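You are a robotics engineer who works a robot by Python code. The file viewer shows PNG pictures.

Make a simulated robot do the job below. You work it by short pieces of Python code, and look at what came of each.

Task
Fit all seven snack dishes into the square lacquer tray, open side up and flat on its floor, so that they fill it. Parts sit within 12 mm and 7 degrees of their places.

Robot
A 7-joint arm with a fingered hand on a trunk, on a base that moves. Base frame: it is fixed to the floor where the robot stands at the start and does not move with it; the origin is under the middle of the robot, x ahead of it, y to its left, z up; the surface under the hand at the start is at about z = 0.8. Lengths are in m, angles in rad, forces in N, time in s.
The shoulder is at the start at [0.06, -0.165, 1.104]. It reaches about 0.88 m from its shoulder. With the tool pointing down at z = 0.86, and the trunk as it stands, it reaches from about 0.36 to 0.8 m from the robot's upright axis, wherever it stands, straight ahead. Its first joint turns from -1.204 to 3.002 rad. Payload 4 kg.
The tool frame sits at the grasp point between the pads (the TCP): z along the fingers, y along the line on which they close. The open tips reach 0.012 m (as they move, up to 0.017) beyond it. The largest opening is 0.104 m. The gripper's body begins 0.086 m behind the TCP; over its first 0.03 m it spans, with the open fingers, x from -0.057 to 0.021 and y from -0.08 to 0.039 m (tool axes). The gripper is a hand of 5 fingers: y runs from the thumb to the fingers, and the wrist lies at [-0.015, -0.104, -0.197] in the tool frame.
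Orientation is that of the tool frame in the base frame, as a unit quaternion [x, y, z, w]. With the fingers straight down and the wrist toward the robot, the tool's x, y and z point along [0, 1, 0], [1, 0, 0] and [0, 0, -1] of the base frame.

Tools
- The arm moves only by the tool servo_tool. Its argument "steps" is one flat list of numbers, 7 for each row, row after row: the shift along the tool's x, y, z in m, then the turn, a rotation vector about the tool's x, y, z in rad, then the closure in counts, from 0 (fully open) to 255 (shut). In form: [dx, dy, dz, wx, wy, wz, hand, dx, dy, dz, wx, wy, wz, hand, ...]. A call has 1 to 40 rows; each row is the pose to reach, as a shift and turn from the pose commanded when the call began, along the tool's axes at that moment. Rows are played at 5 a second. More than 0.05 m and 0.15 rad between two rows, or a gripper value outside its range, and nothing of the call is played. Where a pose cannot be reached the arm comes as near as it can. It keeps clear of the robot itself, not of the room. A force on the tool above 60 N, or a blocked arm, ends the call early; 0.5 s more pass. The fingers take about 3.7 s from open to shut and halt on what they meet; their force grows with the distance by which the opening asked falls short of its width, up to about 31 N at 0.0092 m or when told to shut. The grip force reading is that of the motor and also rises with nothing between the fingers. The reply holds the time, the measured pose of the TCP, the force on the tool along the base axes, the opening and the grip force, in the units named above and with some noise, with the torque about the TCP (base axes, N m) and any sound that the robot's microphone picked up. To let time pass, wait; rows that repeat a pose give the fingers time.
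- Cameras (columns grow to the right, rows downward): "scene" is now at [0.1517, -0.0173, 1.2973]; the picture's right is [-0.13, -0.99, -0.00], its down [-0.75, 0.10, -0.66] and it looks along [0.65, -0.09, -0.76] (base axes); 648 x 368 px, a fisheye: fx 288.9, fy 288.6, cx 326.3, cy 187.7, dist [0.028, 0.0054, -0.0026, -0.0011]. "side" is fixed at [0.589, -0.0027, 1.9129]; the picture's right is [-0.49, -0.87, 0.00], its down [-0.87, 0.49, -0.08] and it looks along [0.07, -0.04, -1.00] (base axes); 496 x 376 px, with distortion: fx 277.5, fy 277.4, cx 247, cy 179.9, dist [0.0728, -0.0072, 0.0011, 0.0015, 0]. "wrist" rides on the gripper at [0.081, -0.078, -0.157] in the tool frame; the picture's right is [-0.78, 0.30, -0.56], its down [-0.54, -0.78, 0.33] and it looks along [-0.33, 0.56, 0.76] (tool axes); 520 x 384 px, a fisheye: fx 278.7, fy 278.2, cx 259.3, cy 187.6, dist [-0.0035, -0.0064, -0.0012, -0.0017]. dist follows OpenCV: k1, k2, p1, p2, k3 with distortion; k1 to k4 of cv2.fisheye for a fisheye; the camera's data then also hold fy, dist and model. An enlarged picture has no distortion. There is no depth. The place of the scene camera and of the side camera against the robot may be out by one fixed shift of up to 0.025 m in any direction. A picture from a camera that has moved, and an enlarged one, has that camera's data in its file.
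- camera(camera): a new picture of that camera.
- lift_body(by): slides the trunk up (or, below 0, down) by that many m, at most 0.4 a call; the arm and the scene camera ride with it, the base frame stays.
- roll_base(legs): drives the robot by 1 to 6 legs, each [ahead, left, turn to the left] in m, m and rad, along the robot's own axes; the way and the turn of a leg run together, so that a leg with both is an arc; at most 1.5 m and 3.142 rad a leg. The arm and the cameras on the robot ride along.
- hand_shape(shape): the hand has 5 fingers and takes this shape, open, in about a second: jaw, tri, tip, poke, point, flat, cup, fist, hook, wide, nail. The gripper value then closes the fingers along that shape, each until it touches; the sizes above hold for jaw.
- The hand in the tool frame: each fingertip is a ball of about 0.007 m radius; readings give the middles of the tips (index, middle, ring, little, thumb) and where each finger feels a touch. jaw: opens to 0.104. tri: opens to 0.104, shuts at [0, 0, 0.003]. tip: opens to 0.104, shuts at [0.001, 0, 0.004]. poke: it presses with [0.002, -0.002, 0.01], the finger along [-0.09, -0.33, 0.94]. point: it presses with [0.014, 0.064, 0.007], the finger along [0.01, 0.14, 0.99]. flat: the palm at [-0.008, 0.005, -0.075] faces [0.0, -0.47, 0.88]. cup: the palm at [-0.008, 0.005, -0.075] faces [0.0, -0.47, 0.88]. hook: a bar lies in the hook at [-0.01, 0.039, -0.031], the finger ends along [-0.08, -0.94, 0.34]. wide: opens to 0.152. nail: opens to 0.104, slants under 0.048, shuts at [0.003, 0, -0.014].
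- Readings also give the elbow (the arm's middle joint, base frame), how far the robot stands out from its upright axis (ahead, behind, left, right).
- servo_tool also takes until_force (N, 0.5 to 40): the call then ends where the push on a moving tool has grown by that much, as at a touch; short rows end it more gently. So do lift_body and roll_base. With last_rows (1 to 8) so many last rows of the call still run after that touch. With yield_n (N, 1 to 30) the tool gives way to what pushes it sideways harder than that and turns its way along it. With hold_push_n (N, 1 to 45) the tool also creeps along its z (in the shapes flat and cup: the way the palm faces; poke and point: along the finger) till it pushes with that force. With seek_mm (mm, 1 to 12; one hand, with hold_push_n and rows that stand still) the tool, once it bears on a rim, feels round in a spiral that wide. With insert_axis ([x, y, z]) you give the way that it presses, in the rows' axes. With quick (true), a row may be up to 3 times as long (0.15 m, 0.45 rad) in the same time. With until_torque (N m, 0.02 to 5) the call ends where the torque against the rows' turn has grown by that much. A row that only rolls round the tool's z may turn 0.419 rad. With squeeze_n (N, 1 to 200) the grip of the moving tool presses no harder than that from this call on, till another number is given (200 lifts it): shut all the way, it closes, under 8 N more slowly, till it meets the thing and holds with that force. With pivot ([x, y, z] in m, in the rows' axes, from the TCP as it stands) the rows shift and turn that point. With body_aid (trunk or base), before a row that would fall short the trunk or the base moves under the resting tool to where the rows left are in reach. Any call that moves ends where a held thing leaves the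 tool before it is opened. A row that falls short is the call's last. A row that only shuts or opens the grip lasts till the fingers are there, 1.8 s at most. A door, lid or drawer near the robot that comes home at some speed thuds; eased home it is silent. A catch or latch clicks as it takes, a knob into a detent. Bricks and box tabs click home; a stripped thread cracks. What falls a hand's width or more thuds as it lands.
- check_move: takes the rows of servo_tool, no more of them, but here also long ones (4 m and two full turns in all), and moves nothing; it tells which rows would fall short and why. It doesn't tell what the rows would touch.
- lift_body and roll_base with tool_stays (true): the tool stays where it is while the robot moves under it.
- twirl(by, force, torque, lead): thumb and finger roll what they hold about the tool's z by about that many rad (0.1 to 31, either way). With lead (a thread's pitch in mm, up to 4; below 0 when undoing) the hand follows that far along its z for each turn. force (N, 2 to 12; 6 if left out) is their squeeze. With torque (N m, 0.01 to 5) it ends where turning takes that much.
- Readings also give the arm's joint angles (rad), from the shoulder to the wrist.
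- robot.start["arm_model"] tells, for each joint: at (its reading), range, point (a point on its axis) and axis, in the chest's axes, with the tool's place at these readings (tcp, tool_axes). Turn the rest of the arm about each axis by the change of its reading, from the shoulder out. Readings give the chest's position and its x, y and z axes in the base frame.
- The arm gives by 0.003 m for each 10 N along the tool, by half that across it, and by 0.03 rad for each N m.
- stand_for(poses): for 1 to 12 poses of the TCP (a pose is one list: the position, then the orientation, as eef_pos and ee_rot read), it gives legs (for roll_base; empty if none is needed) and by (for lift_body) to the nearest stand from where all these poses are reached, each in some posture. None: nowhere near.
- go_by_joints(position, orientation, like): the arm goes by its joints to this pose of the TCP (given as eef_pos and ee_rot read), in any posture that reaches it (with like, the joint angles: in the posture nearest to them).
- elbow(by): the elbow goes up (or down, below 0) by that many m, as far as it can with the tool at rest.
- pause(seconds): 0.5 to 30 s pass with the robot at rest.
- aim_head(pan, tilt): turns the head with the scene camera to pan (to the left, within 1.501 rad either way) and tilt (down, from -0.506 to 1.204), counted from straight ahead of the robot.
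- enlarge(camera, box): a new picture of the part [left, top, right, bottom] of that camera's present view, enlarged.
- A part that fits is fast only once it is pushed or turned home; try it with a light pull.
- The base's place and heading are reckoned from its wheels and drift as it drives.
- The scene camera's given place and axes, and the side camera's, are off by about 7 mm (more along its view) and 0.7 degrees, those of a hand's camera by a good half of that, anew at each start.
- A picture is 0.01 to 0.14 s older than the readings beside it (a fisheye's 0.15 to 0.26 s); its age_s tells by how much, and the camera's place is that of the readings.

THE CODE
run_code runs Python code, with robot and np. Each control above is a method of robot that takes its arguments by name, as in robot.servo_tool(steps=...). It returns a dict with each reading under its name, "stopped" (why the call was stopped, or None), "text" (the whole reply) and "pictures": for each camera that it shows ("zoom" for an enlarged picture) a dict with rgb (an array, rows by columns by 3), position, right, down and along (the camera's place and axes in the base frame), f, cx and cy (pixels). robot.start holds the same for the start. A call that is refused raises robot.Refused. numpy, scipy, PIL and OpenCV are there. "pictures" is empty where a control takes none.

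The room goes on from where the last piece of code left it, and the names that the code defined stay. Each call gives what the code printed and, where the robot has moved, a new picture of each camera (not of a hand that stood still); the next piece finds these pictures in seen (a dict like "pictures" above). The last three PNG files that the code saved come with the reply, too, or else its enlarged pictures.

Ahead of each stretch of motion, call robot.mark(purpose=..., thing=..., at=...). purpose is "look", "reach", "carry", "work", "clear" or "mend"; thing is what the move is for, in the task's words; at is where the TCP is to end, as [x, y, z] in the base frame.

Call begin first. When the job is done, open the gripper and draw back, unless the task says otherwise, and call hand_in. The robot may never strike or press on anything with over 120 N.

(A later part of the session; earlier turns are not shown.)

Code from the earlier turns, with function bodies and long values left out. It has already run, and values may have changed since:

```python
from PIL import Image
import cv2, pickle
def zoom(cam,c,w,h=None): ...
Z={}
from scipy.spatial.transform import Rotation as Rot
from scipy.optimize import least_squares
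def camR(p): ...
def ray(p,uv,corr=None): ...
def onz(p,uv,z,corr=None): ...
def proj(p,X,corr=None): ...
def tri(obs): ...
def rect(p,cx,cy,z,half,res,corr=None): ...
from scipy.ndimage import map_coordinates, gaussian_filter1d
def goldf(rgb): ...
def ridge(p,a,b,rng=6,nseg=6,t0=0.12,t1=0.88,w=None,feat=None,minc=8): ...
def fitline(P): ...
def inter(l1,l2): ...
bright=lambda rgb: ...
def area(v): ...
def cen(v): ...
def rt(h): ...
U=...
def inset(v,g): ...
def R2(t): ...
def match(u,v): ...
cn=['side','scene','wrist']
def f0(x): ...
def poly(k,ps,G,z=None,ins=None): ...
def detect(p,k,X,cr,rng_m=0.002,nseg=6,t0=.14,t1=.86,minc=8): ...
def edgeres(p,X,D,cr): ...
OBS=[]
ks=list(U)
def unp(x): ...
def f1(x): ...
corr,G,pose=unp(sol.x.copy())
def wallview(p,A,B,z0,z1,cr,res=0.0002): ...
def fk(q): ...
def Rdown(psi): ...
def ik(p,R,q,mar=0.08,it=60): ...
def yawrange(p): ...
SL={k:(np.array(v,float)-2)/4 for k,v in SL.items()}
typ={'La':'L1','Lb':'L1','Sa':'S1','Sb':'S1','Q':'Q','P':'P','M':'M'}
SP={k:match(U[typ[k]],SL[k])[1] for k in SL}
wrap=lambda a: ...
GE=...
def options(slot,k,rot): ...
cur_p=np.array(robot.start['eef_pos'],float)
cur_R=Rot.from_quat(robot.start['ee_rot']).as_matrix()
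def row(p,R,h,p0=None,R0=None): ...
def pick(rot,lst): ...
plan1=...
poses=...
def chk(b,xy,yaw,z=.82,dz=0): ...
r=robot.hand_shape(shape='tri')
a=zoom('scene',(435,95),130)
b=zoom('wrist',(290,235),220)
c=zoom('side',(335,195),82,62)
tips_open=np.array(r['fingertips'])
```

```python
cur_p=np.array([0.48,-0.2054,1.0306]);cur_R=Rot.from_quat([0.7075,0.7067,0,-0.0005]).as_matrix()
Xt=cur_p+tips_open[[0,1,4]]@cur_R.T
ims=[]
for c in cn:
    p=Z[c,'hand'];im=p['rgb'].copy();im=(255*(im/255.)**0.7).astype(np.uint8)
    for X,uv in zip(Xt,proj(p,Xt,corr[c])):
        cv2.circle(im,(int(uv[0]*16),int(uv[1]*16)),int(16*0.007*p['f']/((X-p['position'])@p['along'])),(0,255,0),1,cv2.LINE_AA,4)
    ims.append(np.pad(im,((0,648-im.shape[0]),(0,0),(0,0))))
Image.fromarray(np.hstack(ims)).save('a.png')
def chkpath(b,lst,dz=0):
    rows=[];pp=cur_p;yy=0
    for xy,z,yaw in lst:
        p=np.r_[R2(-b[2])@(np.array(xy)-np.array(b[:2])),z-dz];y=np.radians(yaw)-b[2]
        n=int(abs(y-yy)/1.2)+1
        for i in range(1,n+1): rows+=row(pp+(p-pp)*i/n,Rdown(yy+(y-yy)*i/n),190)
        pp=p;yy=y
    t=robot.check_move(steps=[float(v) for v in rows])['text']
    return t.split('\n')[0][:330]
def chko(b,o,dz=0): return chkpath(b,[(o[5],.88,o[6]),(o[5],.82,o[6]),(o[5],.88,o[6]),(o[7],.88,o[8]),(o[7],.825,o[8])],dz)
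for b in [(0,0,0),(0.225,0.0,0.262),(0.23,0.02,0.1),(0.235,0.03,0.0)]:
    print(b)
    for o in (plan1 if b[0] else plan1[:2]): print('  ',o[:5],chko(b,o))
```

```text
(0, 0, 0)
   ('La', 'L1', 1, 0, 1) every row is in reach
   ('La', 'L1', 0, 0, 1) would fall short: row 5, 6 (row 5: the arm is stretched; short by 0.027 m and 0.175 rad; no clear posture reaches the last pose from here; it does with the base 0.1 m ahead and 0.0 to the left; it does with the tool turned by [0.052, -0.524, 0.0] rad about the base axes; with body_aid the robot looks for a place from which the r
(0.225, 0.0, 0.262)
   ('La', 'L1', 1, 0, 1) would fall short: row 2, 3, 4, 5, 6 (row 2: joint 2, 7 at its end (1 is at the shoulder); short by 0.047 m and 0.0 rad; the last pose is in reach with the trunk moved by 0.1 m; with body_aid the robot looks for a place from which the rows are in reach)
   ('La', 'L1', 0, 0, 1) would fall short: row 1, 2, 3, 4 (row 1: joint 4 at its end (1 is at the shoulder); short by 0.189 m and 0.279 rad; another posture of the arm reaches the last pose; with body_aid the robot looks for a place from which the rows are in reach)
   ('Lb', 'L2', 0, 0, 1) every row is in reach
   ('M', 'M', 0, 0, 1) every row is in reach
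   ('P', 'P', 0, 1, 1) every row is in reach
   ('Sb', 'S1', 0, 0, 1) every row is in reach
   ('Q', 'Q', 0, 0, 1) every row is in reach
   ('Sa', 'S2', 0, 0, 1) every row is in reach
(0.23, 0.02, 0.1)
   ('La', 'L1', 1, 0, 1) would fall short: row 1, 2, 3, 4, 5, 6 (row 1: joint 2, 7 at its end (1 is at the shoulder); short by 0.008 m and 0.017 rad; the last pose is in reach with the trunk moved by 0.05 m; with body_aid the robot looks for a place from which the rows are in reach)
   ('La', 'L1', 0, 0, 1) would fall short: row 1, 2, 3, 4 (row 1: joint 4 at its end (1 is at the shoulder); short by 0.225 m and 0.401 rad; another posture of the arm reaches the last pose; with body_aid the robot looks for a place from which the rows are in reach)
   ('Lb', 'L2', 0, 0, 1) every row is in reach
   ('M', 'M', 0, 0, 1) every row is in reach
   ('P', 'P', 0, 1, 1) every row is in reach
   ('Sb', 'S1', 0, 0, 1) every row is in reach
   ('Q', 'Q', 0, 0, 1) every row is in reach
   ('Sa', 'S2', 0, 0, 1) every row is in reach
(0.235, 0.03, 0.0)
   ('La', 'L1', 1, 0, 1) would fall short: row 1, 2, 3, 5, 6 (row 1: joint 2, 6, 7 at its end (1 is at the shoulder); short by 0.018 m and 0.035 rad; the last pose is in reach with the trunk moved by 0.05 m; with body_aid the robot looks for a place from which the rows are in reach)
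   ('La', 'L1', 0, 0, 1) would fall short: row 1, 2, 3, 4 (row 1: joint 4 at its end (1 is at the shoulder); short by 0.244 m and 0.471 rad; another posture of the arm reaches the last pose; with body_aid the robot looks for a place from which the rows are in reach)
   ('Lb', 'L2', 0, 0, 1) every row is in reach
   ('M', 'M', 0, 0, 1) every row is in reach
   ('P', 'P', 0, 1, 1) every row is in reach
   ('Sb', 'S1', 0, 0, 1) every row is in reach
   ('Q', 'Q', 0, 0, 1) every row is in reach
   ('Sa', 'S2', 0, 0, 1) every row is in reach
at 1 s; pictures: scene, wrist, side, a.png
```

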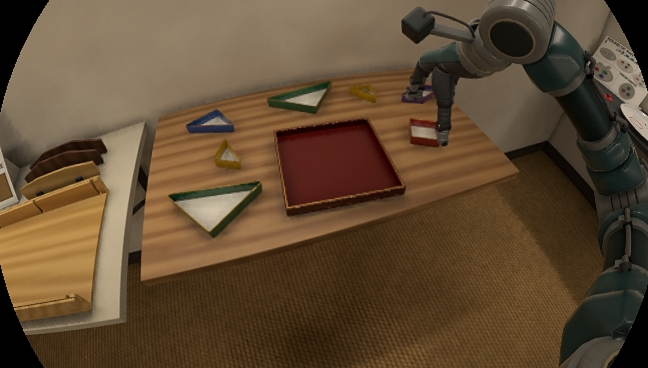

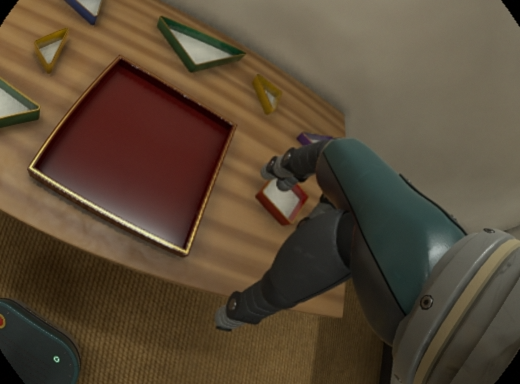

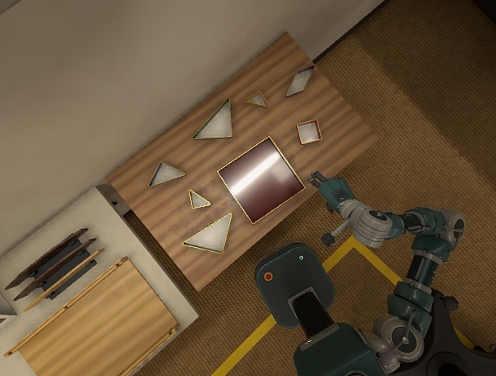

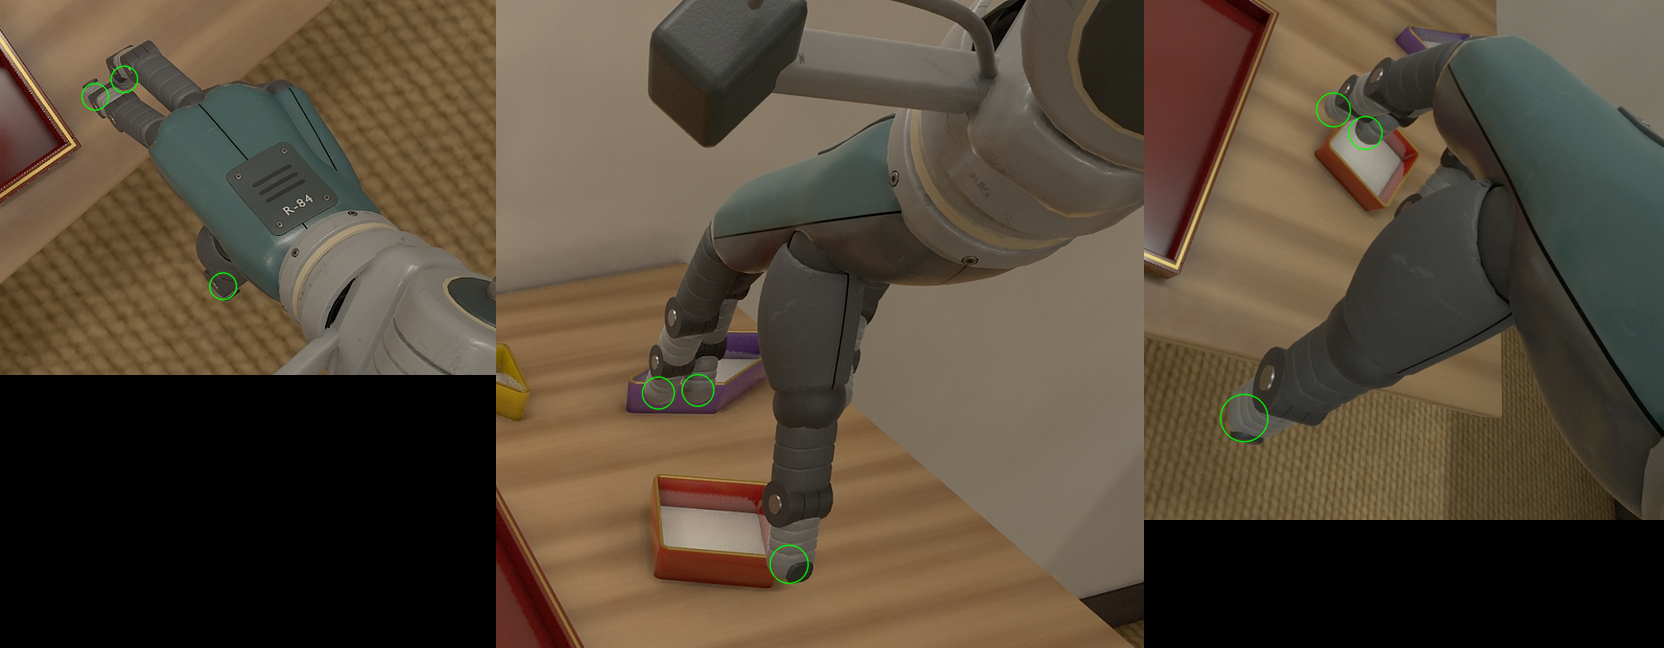

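```python
from scipy.spatial.transform import Slerp
from scipy.interpolate import PchipInterpolator
hand=0;LOG=[]
def upd(r):
    global cur_p,cur_R,last
    cur_p=np.array(r['eef_pos'],float);cur_R=Rot.from_quat(r['ee_rot']).as_matrix();last=r;LOG.append({k:v for k,v in r.items() if k!='pictures'})
def yaw_of(R): return np.arctan2(R[1,1]-R[0,0],R[0,1]+R[1,0])
def show(r):
    print('t',r['time_s'],'stop',r['stopped'],'p',r['eef_pos'],'yaw %.1f'%np.degrees(yaw_of(cur_R)),'z',cur_R[:,2].round(3),'F',r['contact_force'],'T',r['wrist_torque'],'w',r['gripper_width'],'gf',r['grasp_force'])
    known={'stopped','text','time_s','eef_pos','ee_rot','contact_force','wrist_torque','gripper_width','grasp_force','shape','fingertips','joint angles','elbow','trunk travel left (down, up)','robot x, y, heading','stands out','chest position','chest axes','head pan, tilt','pictures'}
    print('   tips',[r['fingertips'][i] for i in(0,1,4)],'q',r['joint angles'],'chest',r['chest position'],{k:v for k,v in r.items() if k not in known})
def mkrows(wps,h=None,v=0.042,w=0.135,hspan=(0,1),nmin=2,ease=2.0):
    # wps: list of (p,R); smooth path through them
    P=np.array([cur_p]+[np.array(a,float) for a,_ in wps]);Rs=Rot.from_matrix([cur_R]+[b for _,b in wps])
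    d=np.maximum(np.linalg.norm(np.diff(P,axis=0),axis=1)/v,(Rs[:-1].inv()*Rs[1:]).magnitude()/w)+1e-6
    s=np.r_[0,np.cumsum(d)];ip=PchipInterpolator(s,P);sl=Slerp(s,Rs);h=hand if h is None else h
    n=max(nmin,int(np.ceil(s[-1])))
    while True:
        i=np.arange(n)+.5;sp=np.minimum(1,np.minimum(i+.3,n-i)/ease);u=np.cumsum(sp)/sp.sum()
        ss=np.clip(u*s[-1],0,s[-1]);pp=ip(ss);rr=sl(ss)
        allr=Rot.concatenate([Rs[0],rr])
        if np.linalg.norm(np.diff(np.vstack([P[0],pp]),axis=0),axis=1).max()<=min(0.049,v*1.15) and (allr[:-1].inv()*allr[1:]).magnitude().max()<=min(0.146,w*1.1):break
        n+=1
    hs=hand+(h-hand)*np.clip(((np.arange(n)+1)/n-hspan[0])/(hspan[1]-hspan[0]),0,1)
    return [float(x) for a,b,c in zip(pp,rr.as_matrix(),hs) for x in row(a,b,round(c))],h
def go(wps,h=None,v=0.042,w=0.135,hspan=(0,1),nmin=2,check=True,ease=2.0,**kw):
    global hand
    rows,h=mkrows(wps,h,v,w,hspan,nmin,ease)
    if check:
        t=robot.check_move(steps=rows)['text']
        if not t.startswith('every row'): raise RuntimeError(t[:500])
    r=robot.servo_tool(steps=rows,**kw);hand=h;upd(r);print('rows',len(rows)//7,end=' ');show(r);return r
def grip_pose(k,edge,t,fin=1,ps=None):
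    X=poly(k,pose[k] if ps is None else ps,G,ins=0.0026);A,B=X[edge,:2],X[(edge+1)%len(X),:2];e=(B-A)/np.linalg.norm(B-A);n=np.array([-e[1],e[0]])*fin
    return A+t*(B-A),np.arctan2(n[1],n[0])
g,y=grip_pose('L1',1,2/3);print(g,np.degrees(y))
robot.mark(purpose='reach',thing='large green triangular dish',at=[float(g[0]),float(g[1]),0.822])
r=go([(np.r_[g+[0,-0.06],0.91],Rdown(y*0.9)),(np.r_[g,0.865],Rdown(y))],h=180)
```

```text
[0.4848 0.2215] -42.490390869016025
rows 12 t 4.3 stop None p [0.4846, 0.2213, 0.8633] yaw -42.5 z [ 0.002  0.001 -1.   ] F [0.4, 0.3, -0.9] T [-0.01, 0.0, -0.01] w 0.0308 gf 0.0
   tips [[0.0084, 0.0217, 0.0036], [-0.0078, 0.0233, 0.0043], [0.0009, -0.0229, 0.003]] q [1.585, -0.328, -1.723, 1.251, 1.147, -1.866, 2.279] chest [0.0027, 0.0, 1.1041] {"joints allow a turn about the tool's z of": [0.175, -3.665]}
at 4 s; pictures: scene, wrist, side
```

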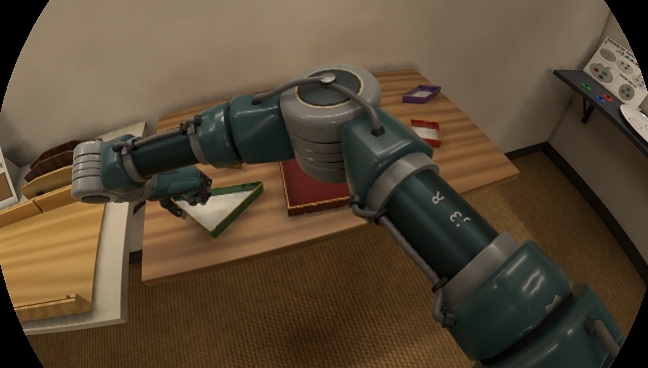

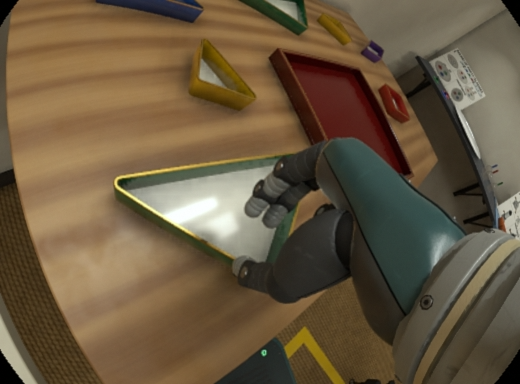

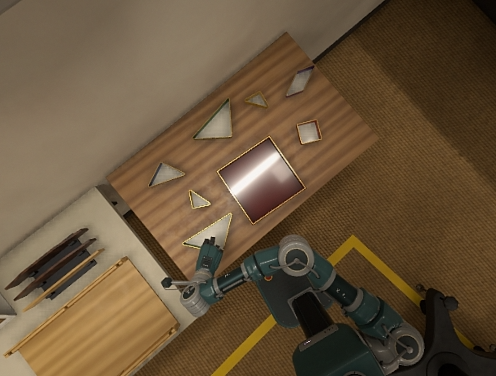

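```python
def projraw(p,X,cr=None):
    R=camR(p); o=np.array(p['position'],float)
    if cr is not None: o=o+R@cr[:3]; R=R@Rot.from_rotvec(cr[3:6]).as_matrix()
    c=(np.atleast_2d(X)-o)@R;k=p['dist']
    if p['model']=='fisheye':
        rr=np.hypot(c[:,0],c[:,1]);th=np.arctan2(rr,c[:,2]);td=th*(1+k[0]*th**2+k[1]*th**4+k[2]*th**6+k[3]*th**8)
        return np.c_[p['f']*td*c[:,0]/rr+p['cx'],p['fy']*td*c[:,1]/rr+p['cy']]
    K=np.array([[p['f'],0,p['cx']],[0,p['fy'],p['cy']],[0,0,1]]);return cv2.projectPoints(c,np.zeros(3),np.zeros(3),K,k)[0].reshape(-1,2)
def raw(c): return robot.camera(camera=c)['pictures'][c]
def zoomon(c,X,mar=8,p=None):
    p=p or raw(c);uv=projraw(p,X,corr[c]);H,W=p['rgb'].shape[:2]
    lo=np.maximum(uv.min(0)-mar,0);hi=np.minimum(uv.max(0)+mar,[W,H])
    return robot.enlarge(camera=c,box=[int(lo[0]),int(lo[1]),int(hi[0]),int(hi[1])])['pictures']['zoom']
def overlay(p,Xs,cr,Ds=(),sc=1,gam=0.8):
    im=(255*(p['rgb']/255.)**gam).astype(np.uint8);im=cv2.resize(im,None,fx=sc,fy=sc,interpolation=cv2.INTER_CUBIC)
    for X in Xs:
        uv=np.clip(((proj(p,X,cr)+.5)*sc-.5)*16,-1e6,1e6).astype(np.int32);cv2.polylines(im,[uv],True,(0,255,255),1,cv2.LINE_AA,4)
    for D in Ds:
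        for d in D: cv2.circle(im,(int(((d[1]+.5)*sc-.5)*16),int(((d[2]+.5)*sc-.5)*16)),32,(255,0,255),-1,cv2.LINE_AA,4)
    return im
def sheet(ims,name='a.png',nc=3):
    H=max(i.shape[0] for i in ims);W=max(i.shape[1] for i in ims);ims=[np.pad(i,((0,H-i.shape[0]),(0,W-i.shape[1]),(0,0))) for i in ims]
    nc=min(nc,len(ims))
    while len(ims)%nc: ims.append(np.zeros_like(ims[0]))
    Image.fromarray(np.vstack([np.hstack(ims[i:i+nc]) for i in range(0,len(ims),nc)])).save(name)
rr=robot.camera(camera='wrist');print(rr['text'][:300]);pw=rr['pictures']['wrist']
print('cam in tool',cur_R.T@(pw['position']-cur_p),Rot.from_matrix(cur_R.T@camR(pw)).as_rotvec())
p0=robot.start['pictures']['wrist'];R0=Rot.from_quat(robot.start['ee_rot']).as_matrix();print('at start',R0.T@(p0['position']-robot.start['eef_pos']),Rot.from_matrix(R0.T@camR(p0)).as_rotvec())
print([raw('wrist')['position'] for _ in range(3)],raw('scene')['position'],raw('scene')['along'])
W2={k:zoomon('wrist',poly(k,pose[k],G),p=pw) for k in ['L1','S1','tray','Q']}
sheet([overlay(W2[k],[poly(k,pose[k],G)],corr['wrist']) for k in W2],nc=2)
```

```text
taken
cam in tool [ 0.0807 -0.0771 -0.1575] [-0.6769  0.6741  2.5057]
at start [ 0.0813 -0.0775 -0.1584] [-0.6743  0.6696  2.5077]
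[array([0.4819, 0.3328, 1.0209]), array([0.4819, 0.3328, 1.0209]), array([0.4819, 0.3328, 1.0209])] [ 0.1525 -0.0128  1.2981] [ 0.6495 -0.0878 -0.7553]
at 4 s; pictures: a.png
```

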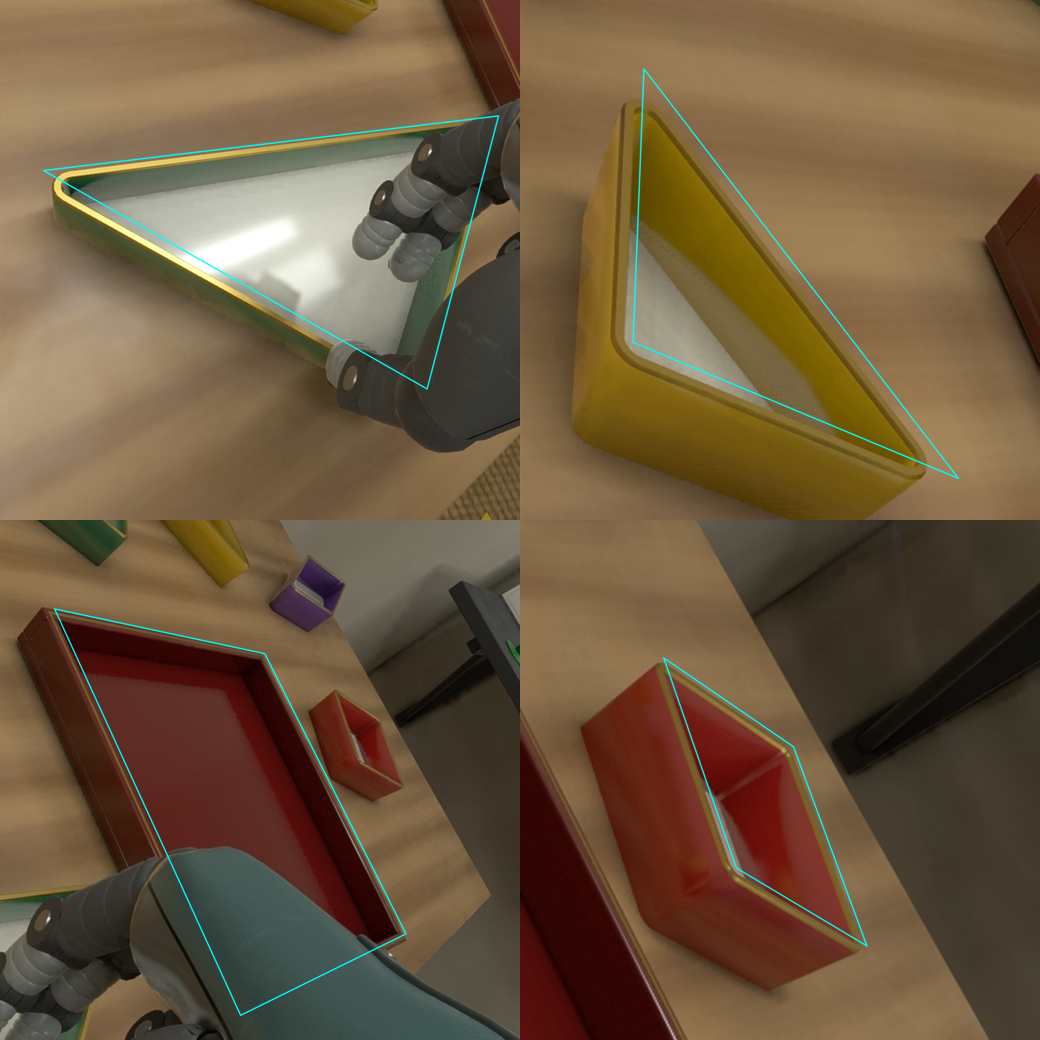

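```python
def isgold(p,D):
    if len(D)==0: return D
    c=np.array([map_coordinates(p['rgb'][...,i].astype(float),[D[:,2],D[:,1]],order=1) for i in range(3)]).T
    ok=(c[:,0]>=c[:,1]-3)&(c[:,1]>0.55*c[:,0])&((c[:,2]<0.62*c[:,1])|((c[:,0]>200)&(c[:,2]<0.9*c[:,1])))&(c[:,0]>60)
    return D[ok]
def clean(p,X,D,cr,tol=0.0006,nmin=2):
    if len(D)==0: return D
    r=edgeres(p,X,D,cr);keep=np.zeros(len(D),bool)
    for e in np.unique(D[:,0]):
        I=np.where(D[:,0]==e)[0]
        if len(I)<nmin: continue
        best=None;P=D[I,1:3];px=p['f']/np.linalg.norm(X.mean(0)-p['position'])
        for a in range(len(I)):
            for b in range(a+1,len(I)):
                t=P[b]-P[a];L=np.linalg.norm(t);t=t/L
                if abs(r[I[a]]-r[I[b]])>0.0005+0.06*L/px: continue
                d=np.abs((P-P[a])@[-t[1],t[0]]);inl=d<max(0.8,tol*px*.6);s=D[I[inl],3].clip(0,15).sum()
                if best is None or s>best[0]:best=(s,inl)
        if best and best[1].sum()>=nmin: keep[I[best[1]]]=True
    return D[keep]
def det(p,k,X,cr,rng=0.002,nseg=8,**kw): return clean(p,X,isgold(p,detect(p,k,X,cr,rng_m=rng,nseg=nseg,**kw)),cr)
new=[]
for k in W2:
    D=det(W2[k],k,poly(k,pose[k],G),corr['wrist'],0.005,minc=5);new.append(('wrist',W2[k],k,D))
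OBS+=new
x0=np.r_[np.concatenate([corr[c] for c in cn]),[G[k] for k in ['a','g','tg','zd','zt']],np.concatenate([pose[k] for k in ks])]
sol=least_squares(f1,x0,x_scale=0.01,loss='soft_l1',f_scale=1)
corr,G,pose=unp(sol.x.copy());print(corr,G,pose,sep='\n');print(np.sqrt(np.diag(np.linalg.inv(sol.jac.T@sol.jac)))[:26])
for c,p,k,D in OBS: r=edgeres(p,poly(k,pose[k],G),D,corr[c]);print(c,k,len(D),np.round(1000*r.mean(),2),np.round(1000*r.std(),2))
sheet([overlay(p,[poly(k,pose[k],G)],corr['wrist'],[D]) for c,p,k,D in new],nc=2)
```

```text
{'side': array([-0.0114,  0.0099,  0.0074, -0.0075,  0.0087, -0.0006]), 'scene': array([-0.0174,  0.0157,  0.0076, -0.0121,  0.0039,  0.002 ]), 'wrist': array([-0.0001, -0.0014, -0.0006,  0.0087,  0.0008, -0.0034])}
{'a': np.float64(0.23655930813854956), 'g': np.float64(0.001974201913900891), 'tg': np.float64(0.2468140036835519), 'zd': np.float64(0.8277787407232645), 'zt': np.float64(0.8274694541188716)}
{'L1': array([0.5239, 0.1899, 1.618 ]), 'L2': array([ 0.8972, -0.0378,  1.9119]), 'M': array([ 0.8202,  0.235 , -1.7423]), 'S1': array([0.6705, 0.1721, 0.4754]), 'S2': array([ 0.905 , -0.2238, -2.3378]), 'Q': array([ 0.6943, -0.3382, -1.8432]), 'tray': array([ 0.6215, -0.081 ,  0.0909]), 'P': array([ 0.8886, -0.4092, -0.9458])}
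[0.0028 0.0027 0.0033 0.0023 0.0022 0.0034 0.003  0.0024 0.0027 0.0006 0.0024 0.0026 0.0024 0.0019 0.0026 0.002  0.0012 0.0026 0.0008 0.0001 0.0004 0.0031
 0.0031 0.0013 0.0018 0.0037]
side L1 18 0.1 0.09
side L2 18 -0.14 0.07
side M 18 -0.03 0.05
side S1 18 0.03 0.08
side S2 18 -0.04 0.04
side Q 24 0.01 0.04
side tray 24 -0.06 0.04
side P 24 0.01 0.05
scene tray 24 0.02 0.07
scene L1 18 -0.12 0.05
scene L2 18 0.02 0.12
scene M 18 0.03 0.06
wrist tray 24 0.06 0.11
wrist L2 18 0.16 0.19
wrist L1 18 -0.0 0.22
wrist S1 15 0.03 0.21
wrist tray 13 0.01 0.09
wrist Q 32 0.04 0.09
at 4 s; pictures: a.png
```

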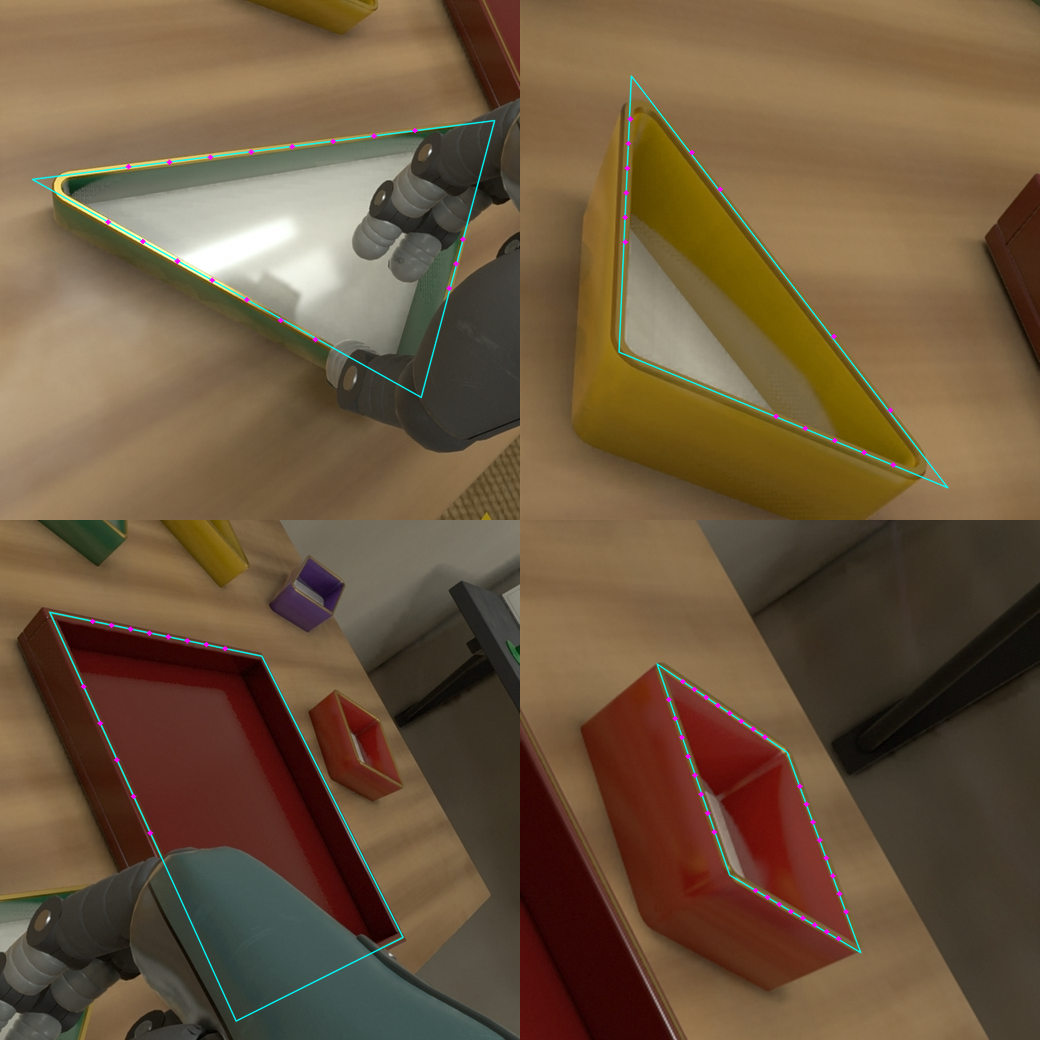

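```python
def grip(h,n=1,**kw):
    global hand
    r=robot.servo_tool(steps=[0,0,0,0,0,0,h]*n,**kw);hand=h;upd(r);show(r);return r
g,y=grip_pose('L1',1,2/3);print(g,np.degrees(y))
r=go([(np.r_[g,0.8195],Rdown(y))],v=0.015)
r=grip(255,2)
a=zoom('wrist',(225,225),240,180);b=zoom('scene',(205,200),120);c=zoom('side',(208,240),82,62)
sheet([overlay(p,[poly('L1',pose['L1'],G)],corr[cc]) for p,cc in((a,'wrist'),(b,'scene'),(c,'side'))])
```

```text
[0.4844 0.2254] -42.29698439582096
rows 4 t 5.5 stop None p [0.4848, 0.2263, 0.8203] yaw -42.5 z [-0.    -0.004 -1.   ] F [0.2, 0.0, 0.3] T [-0.01, -0.01, 0.0] w 0.0308 gf 0.1
   tips [[0.0084, 0.0217, 0.0036], [-0.0078, 0.0233, 0.0043], [0.0009, -0.0229, 0.003]] q [1.426, -0.344, -1.689, 1.196, 0.974, -1.881, 2.244] chest [0.0027, 0.0, 1.1044] {"joints allow a turn about the tool's z of": [0.175, -3.491]}
t 7.4 stop None p [0.4848, 0.2265, 0.8203] yaw -42.4 z [-0.001 -0.003 -1.   ] F [0.2, 0.4, 0.1] T [-0.04, -0.07, 0.02] w 0.0002 gf 31.1
   tips [[0.0082, 0.0048, 0.0024], [-0.0087, 0.0044, 0.0033], [-0.0004, -0.0073, 0.0019]] q [1.428, -0.346, -1.691, 1.196, 0.974, -1.881, 2.244] chest [0.0028, 0.0001, 1.1044] {'mean force': [-0.13, 0.36, 0.12], 'touch': [[0.0079, 0.0006, 0.0031], [-0.0099, 0.001, 0.0032], None, None, [-0.0009, -0.0033, 0.0024]], "joints allow a turn about the tool's z of": [0.175, -3.491]}
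at 7 s; pictures: scene, wrist, side, a.png
```

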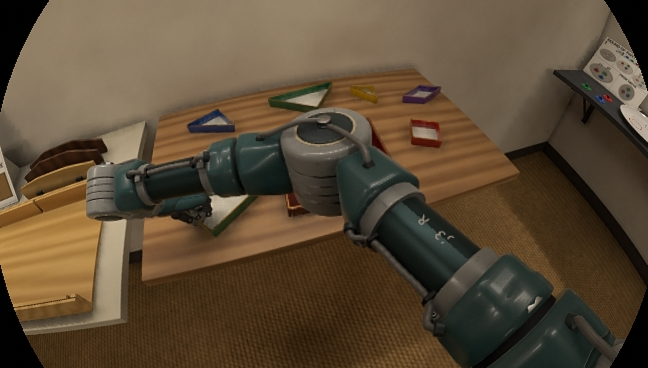

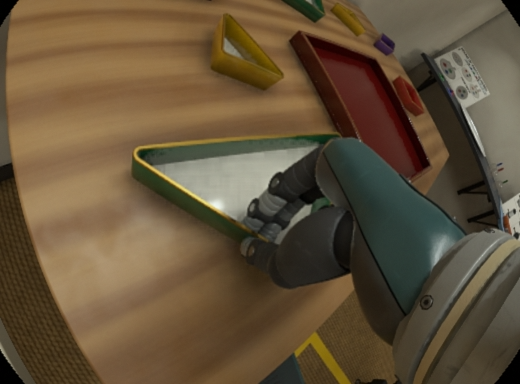

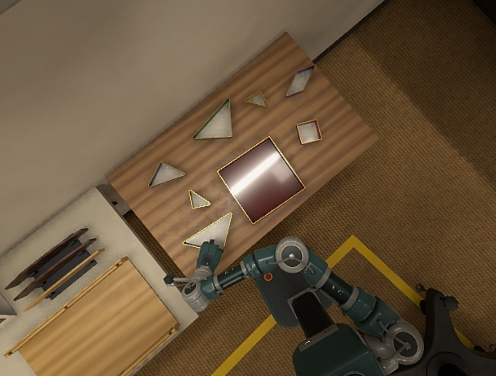

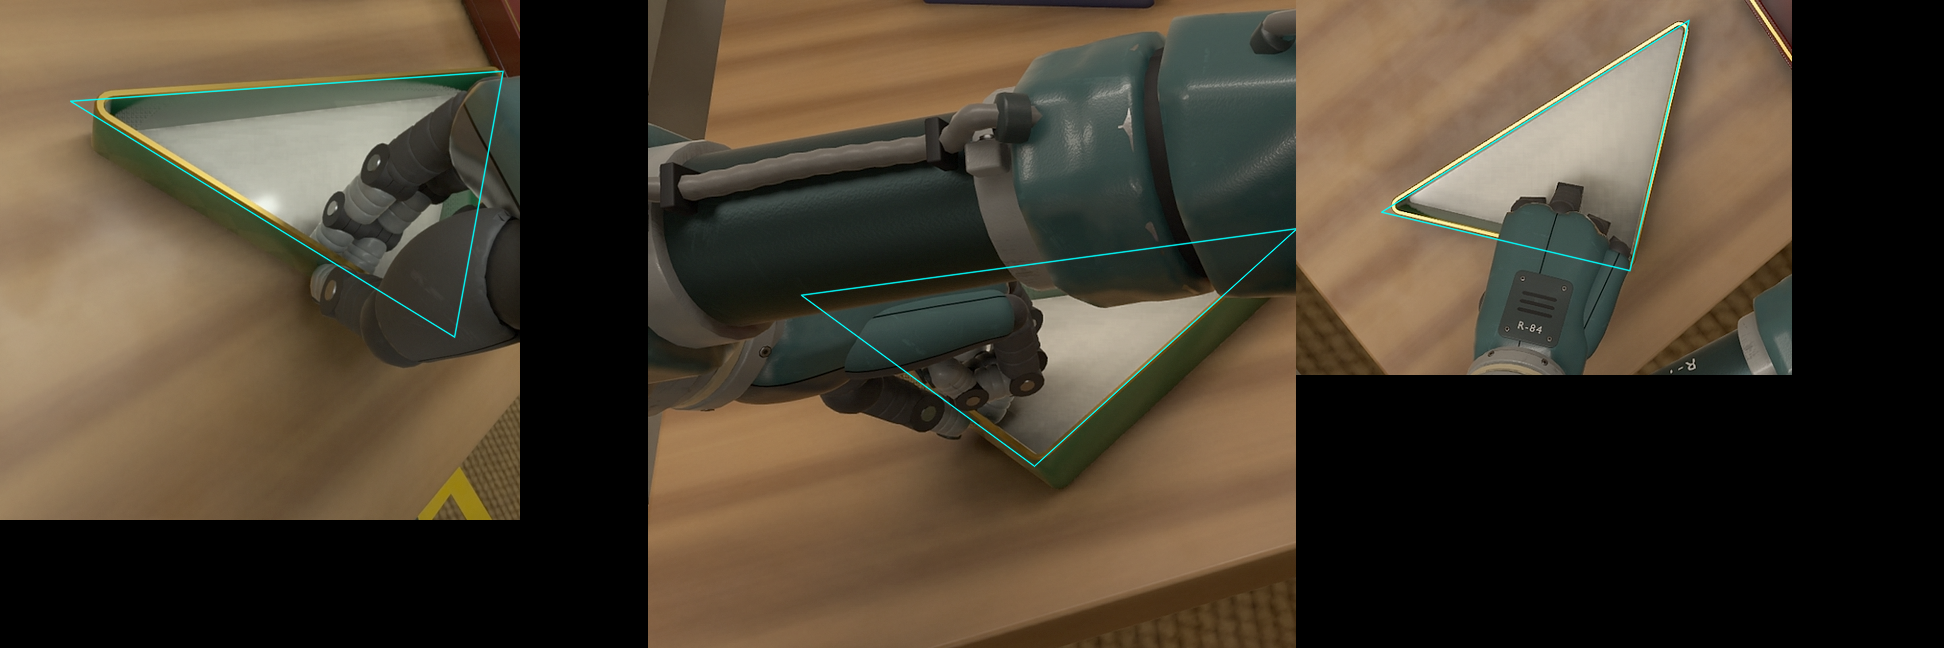

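```python
robot.mark(purpose='carry',thing='large green triangular dish',at=[0.58,-0.045,0.826])
r=go([(np.r_[g,0.875],Rdown(y))],v=0.018)
def poly6(k,T6,ins=None,dz=0):
    v=inset(U[k]*G['a'],G['g'] if ins is None else ins);v=np.c_[v,np.full(len(v),dz)]
    return v@T6[1].T+T6[0]
def to6(ps,z): return (np.r_[ps[:2],z],Rot.from_rotvec([0,0,ps[2]]).as_matrix())
def rel(T6,p,R): return (R.T@(T6[0]-p),R.T@T6[1])
def comp(p,R,H): return (p+R@H[0],R@H[1])
H0=rel(to6(pose['L1'],G['zd']),np.r_[g,0.8203],Rdown(y))
T6=comp(cur_p,cur_R,H0)
VW={c:zoomon(c,poly6('L1',T6),mar=14) for c in cn}
sheet([overlay(VW[c],[poly6('L1',T6)],corr[c]) for c in cn])
```

```text
rows 5 t 8.8 stop None p [0.4834, 0.2258, 0.8765] yaw -42.4 z [-0.002 -0.001 -1.   ] F [0.4, -0.6, -1.3] T [0.05, 0.05, -0.02] w 0.0 gf 30.5
   tips [[0.0088, 0.0052, 0.0038], [-0.0095, 0.0063, 0.0041], [-0.0009, -0.0056, 0.0017]] q [1.506, -0.333, -1.597, 1.239, 1.011, -1.969, 2.217] chest [0.0029, 0.0001, 1.1044] {'touch': [[0.0089, 0.0019, 0.0017], [-0.0087, 0.0026, 0.0036], None, None, [0.0002, -0.0024, 0.0028]], "joints allow a turn about the tool's z of": [0.175, -3.665]}
at 9 s; pictures: scene, wrist, side, a.png
```

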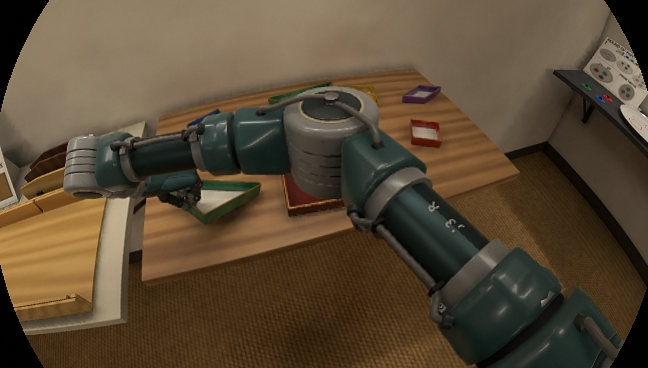

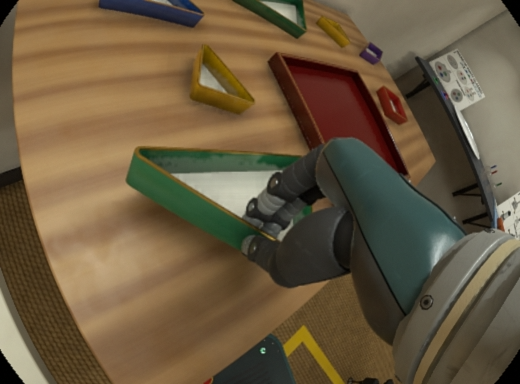

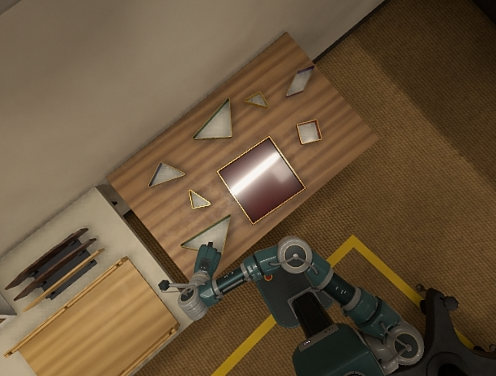

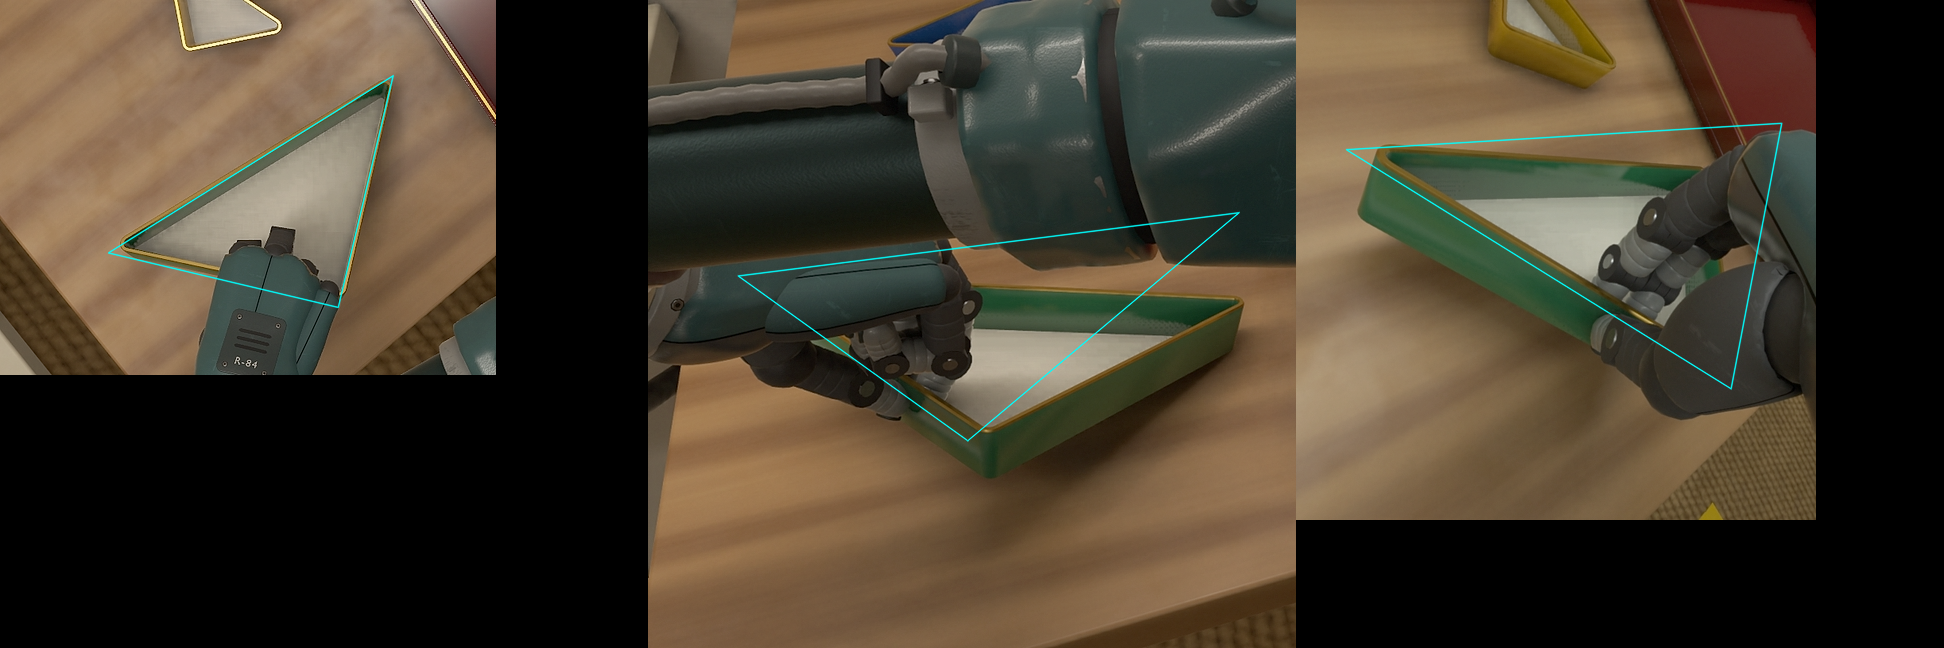

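```python
from scipy.ndimage import gaussian_filter
def pert(T6,x,piv):
    R=Rot.from_rotvec(x[3:6]).as_matrix();return (piv+R@(T6[0]-piv)+x[:3],R@T6[1])
def fit6(k,T6,VW,piv=None,rngs=(0.005,0.003,0.0015,0.0015),search=True,sig=(0.005,0.1),draw='a.png',wt=None):
    piv=cur_p+cur_R@[0,0,.003] if piv is None else piv
    wt=wt or {}
    if search:
        FF={}
        for c,p in VW.items():
            px=p['f']/((T6[0]-p['position'])@p['along']);F=goldf(p['rgb']);FF[c]=np.clip(gaussian_filter(F,px*.0015)-gaussian_filter(F,px*.004),-5,8)
        best=(-1e9,None)
        for a in np.radians(np.arange(-30,30.1,1)):
            for yw in np.radians([-4,-2,0,2,4]):
                for dy in (-.002,0,.002):
                    Tt=pert(T6,np.r_[cur_R[:,1]*dy,cur_R[:,0]*a+np.array([0,0,yw])],piv);X=poly6(k,Tt)
                    S=np.concatenate([X+t*(np.roll(X,-1,0)-X) for t in np.linspace(.1,.9,15)]);s=0
                    for c,p in VW.items():
                        uv=proj(p,S,corr[c]);s+=map_coordinates(FF[c],[uv[:,1],uv[:,0]],order=1).sum()
                    if s>best[0]:best=(s,Tt)
        T6=best[1]
    Tp=T6;x=np.zeros(6)
    for rg in rngs:
        DD={c:det(p,k,poly6(k,T6),corr[c],rg,nseg=10,minc=5,t0=.1,t1=.9) for c,p in VW.items()}
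        f=lambda x:np.concatenate([edgeres(VW[c],poly6(k,pert(Tp,x,piv)),D,corr[c])/0.0003*wt.get(c,1) for c,D in DD.items() if len(D)]+[x[:3]/sig[0],x[3:]/sig[1]])
        x=least_squares(f,x,loss='cauchy' if rg<0.004 else 'soft_l1',f_scale=2,x_scale=[.001]*3+[.01]*3).x;T6=pert(Tp,x,piv)
    print('fit',{c:(len(D),round(1000*float(np.median(np.abs(edgeres(VW[c],poly6(k,T6),D,corr[c])))),2)) for c,D in DD.items() if len(D)},'c',T6[0],'yaw %.2f'%np.degrees(np.arctan2(T6[1][1,0]-T6[1][0,1],T6[1][0,0]+T6[1][1,1])),'tilt %.1f'%np.degrees(np.arccos(T6[1][2,2])),'bottom z',poly6(k,T6,.004,-.026)[:,2])
    if draw: sheet([overlay(VW[c],[poly6(k,T6)],corr[c],[DD[c]]) for c in VW],draw)
    return T6,DD
T6,DD=fit6('L1',T6,VW)
H=rel(T6,cur_p,cur_R);print(H);print(poly6('L1',H))
```

```text
fit {'side': (25, 0.08), 'scene': (18, 0.09), 'wrist': (17, 0.08)} c [0.5251 0.1884 0.8617] yaw 93.82 tilt 21.4 bottom z [0.8003 0.8563 0.8565]
(array([0.0004, 0.0561, 0.0147]), array([[ 0.6931, -0.7208,  0.0067],
       [-0.6729, -0.6436,  0.3646],
       [-0.2585, -0.2572, -0.9311]]))
[[-0.0512  0.1565  0.0537]
 [ 0.1061  0.0038 -0.005 ]
 [-0.0544  0.0071 -0.0048]]
at 9 s; pictures: a.png
```

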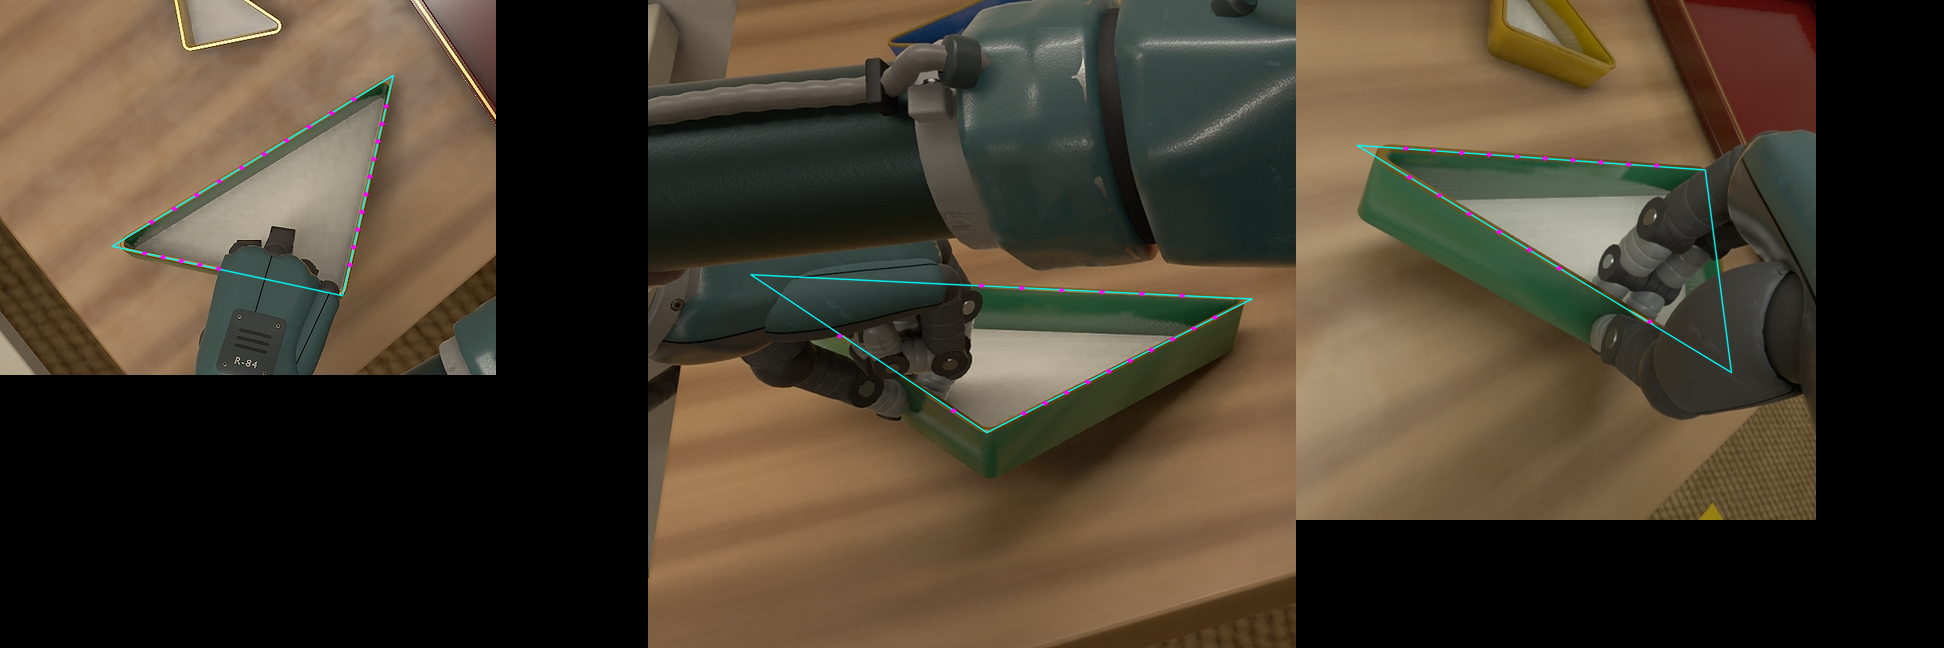

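```python
r=go([(np.r_[g+[0,-0.01],0.925],Rdown(y+0.08))],v=0.016)
def look6(k,H,cams=cn,**kw):
    global VW,DD
    T6=comp(cur_p,cur_R,H)
    VW={c:zoomon(c,np.vstack([poly6(k,T6),poly6(k,T6,dz=-.02)]),mar=14) for c in cams}
    T6,DD=fit6(k,T6,VW,**kw);H=rel(T6,cur_p,cur_R);print('in hand',poly6(k,H).tolist() if 0 else poly6(k,H).round(4).tolist());return T6,H
T6,H=look6('L1',H)
```

```text
rows 5 t 10.3 stop None p [0.4852, 0.2141, 0.9239] yaw -37.5 z [ 0.003  0.004 -1.   ] F [0.3, 0.0, -1.9] T [0.05, 0.06, 0.05] w 0.0 gf 30.6
   tips [[0.0074, 0.006, 0.0037], [-0.0095, 0.0063, 0.0041], [0.0002, -0.0055, 0.0009]] q [1.663, -0.271, -1.607, 1.342, 1.15, -1.927, 2.18] chest [0.0029, -0.0001, 1.1036] {'touch': [[0.0081, 0.0032, 0.002], [-0.0095, 0.003, 0.0032], None, None, [-0.0004, -0.0016, 0.0027]], "joints allow a turn about the tool's z of": [0.349, -3.665]}
fit {'side': (25, 0.12), 'scene': (17, 0.17), 'wrist': (13, 0.26)} c [0.528  0.1798 0.9052] yaw 97.04 tilt 28.1 bottom z [0.8343 0.9066 0.9067]
in hand [[-0.056, 0.1486, 0.0687], [0.106, 0.0082, -0.0061], [-0.0545, 0.007, -0.0069]]
at 10 s; pictures: scene, wrist, side, a.png
```

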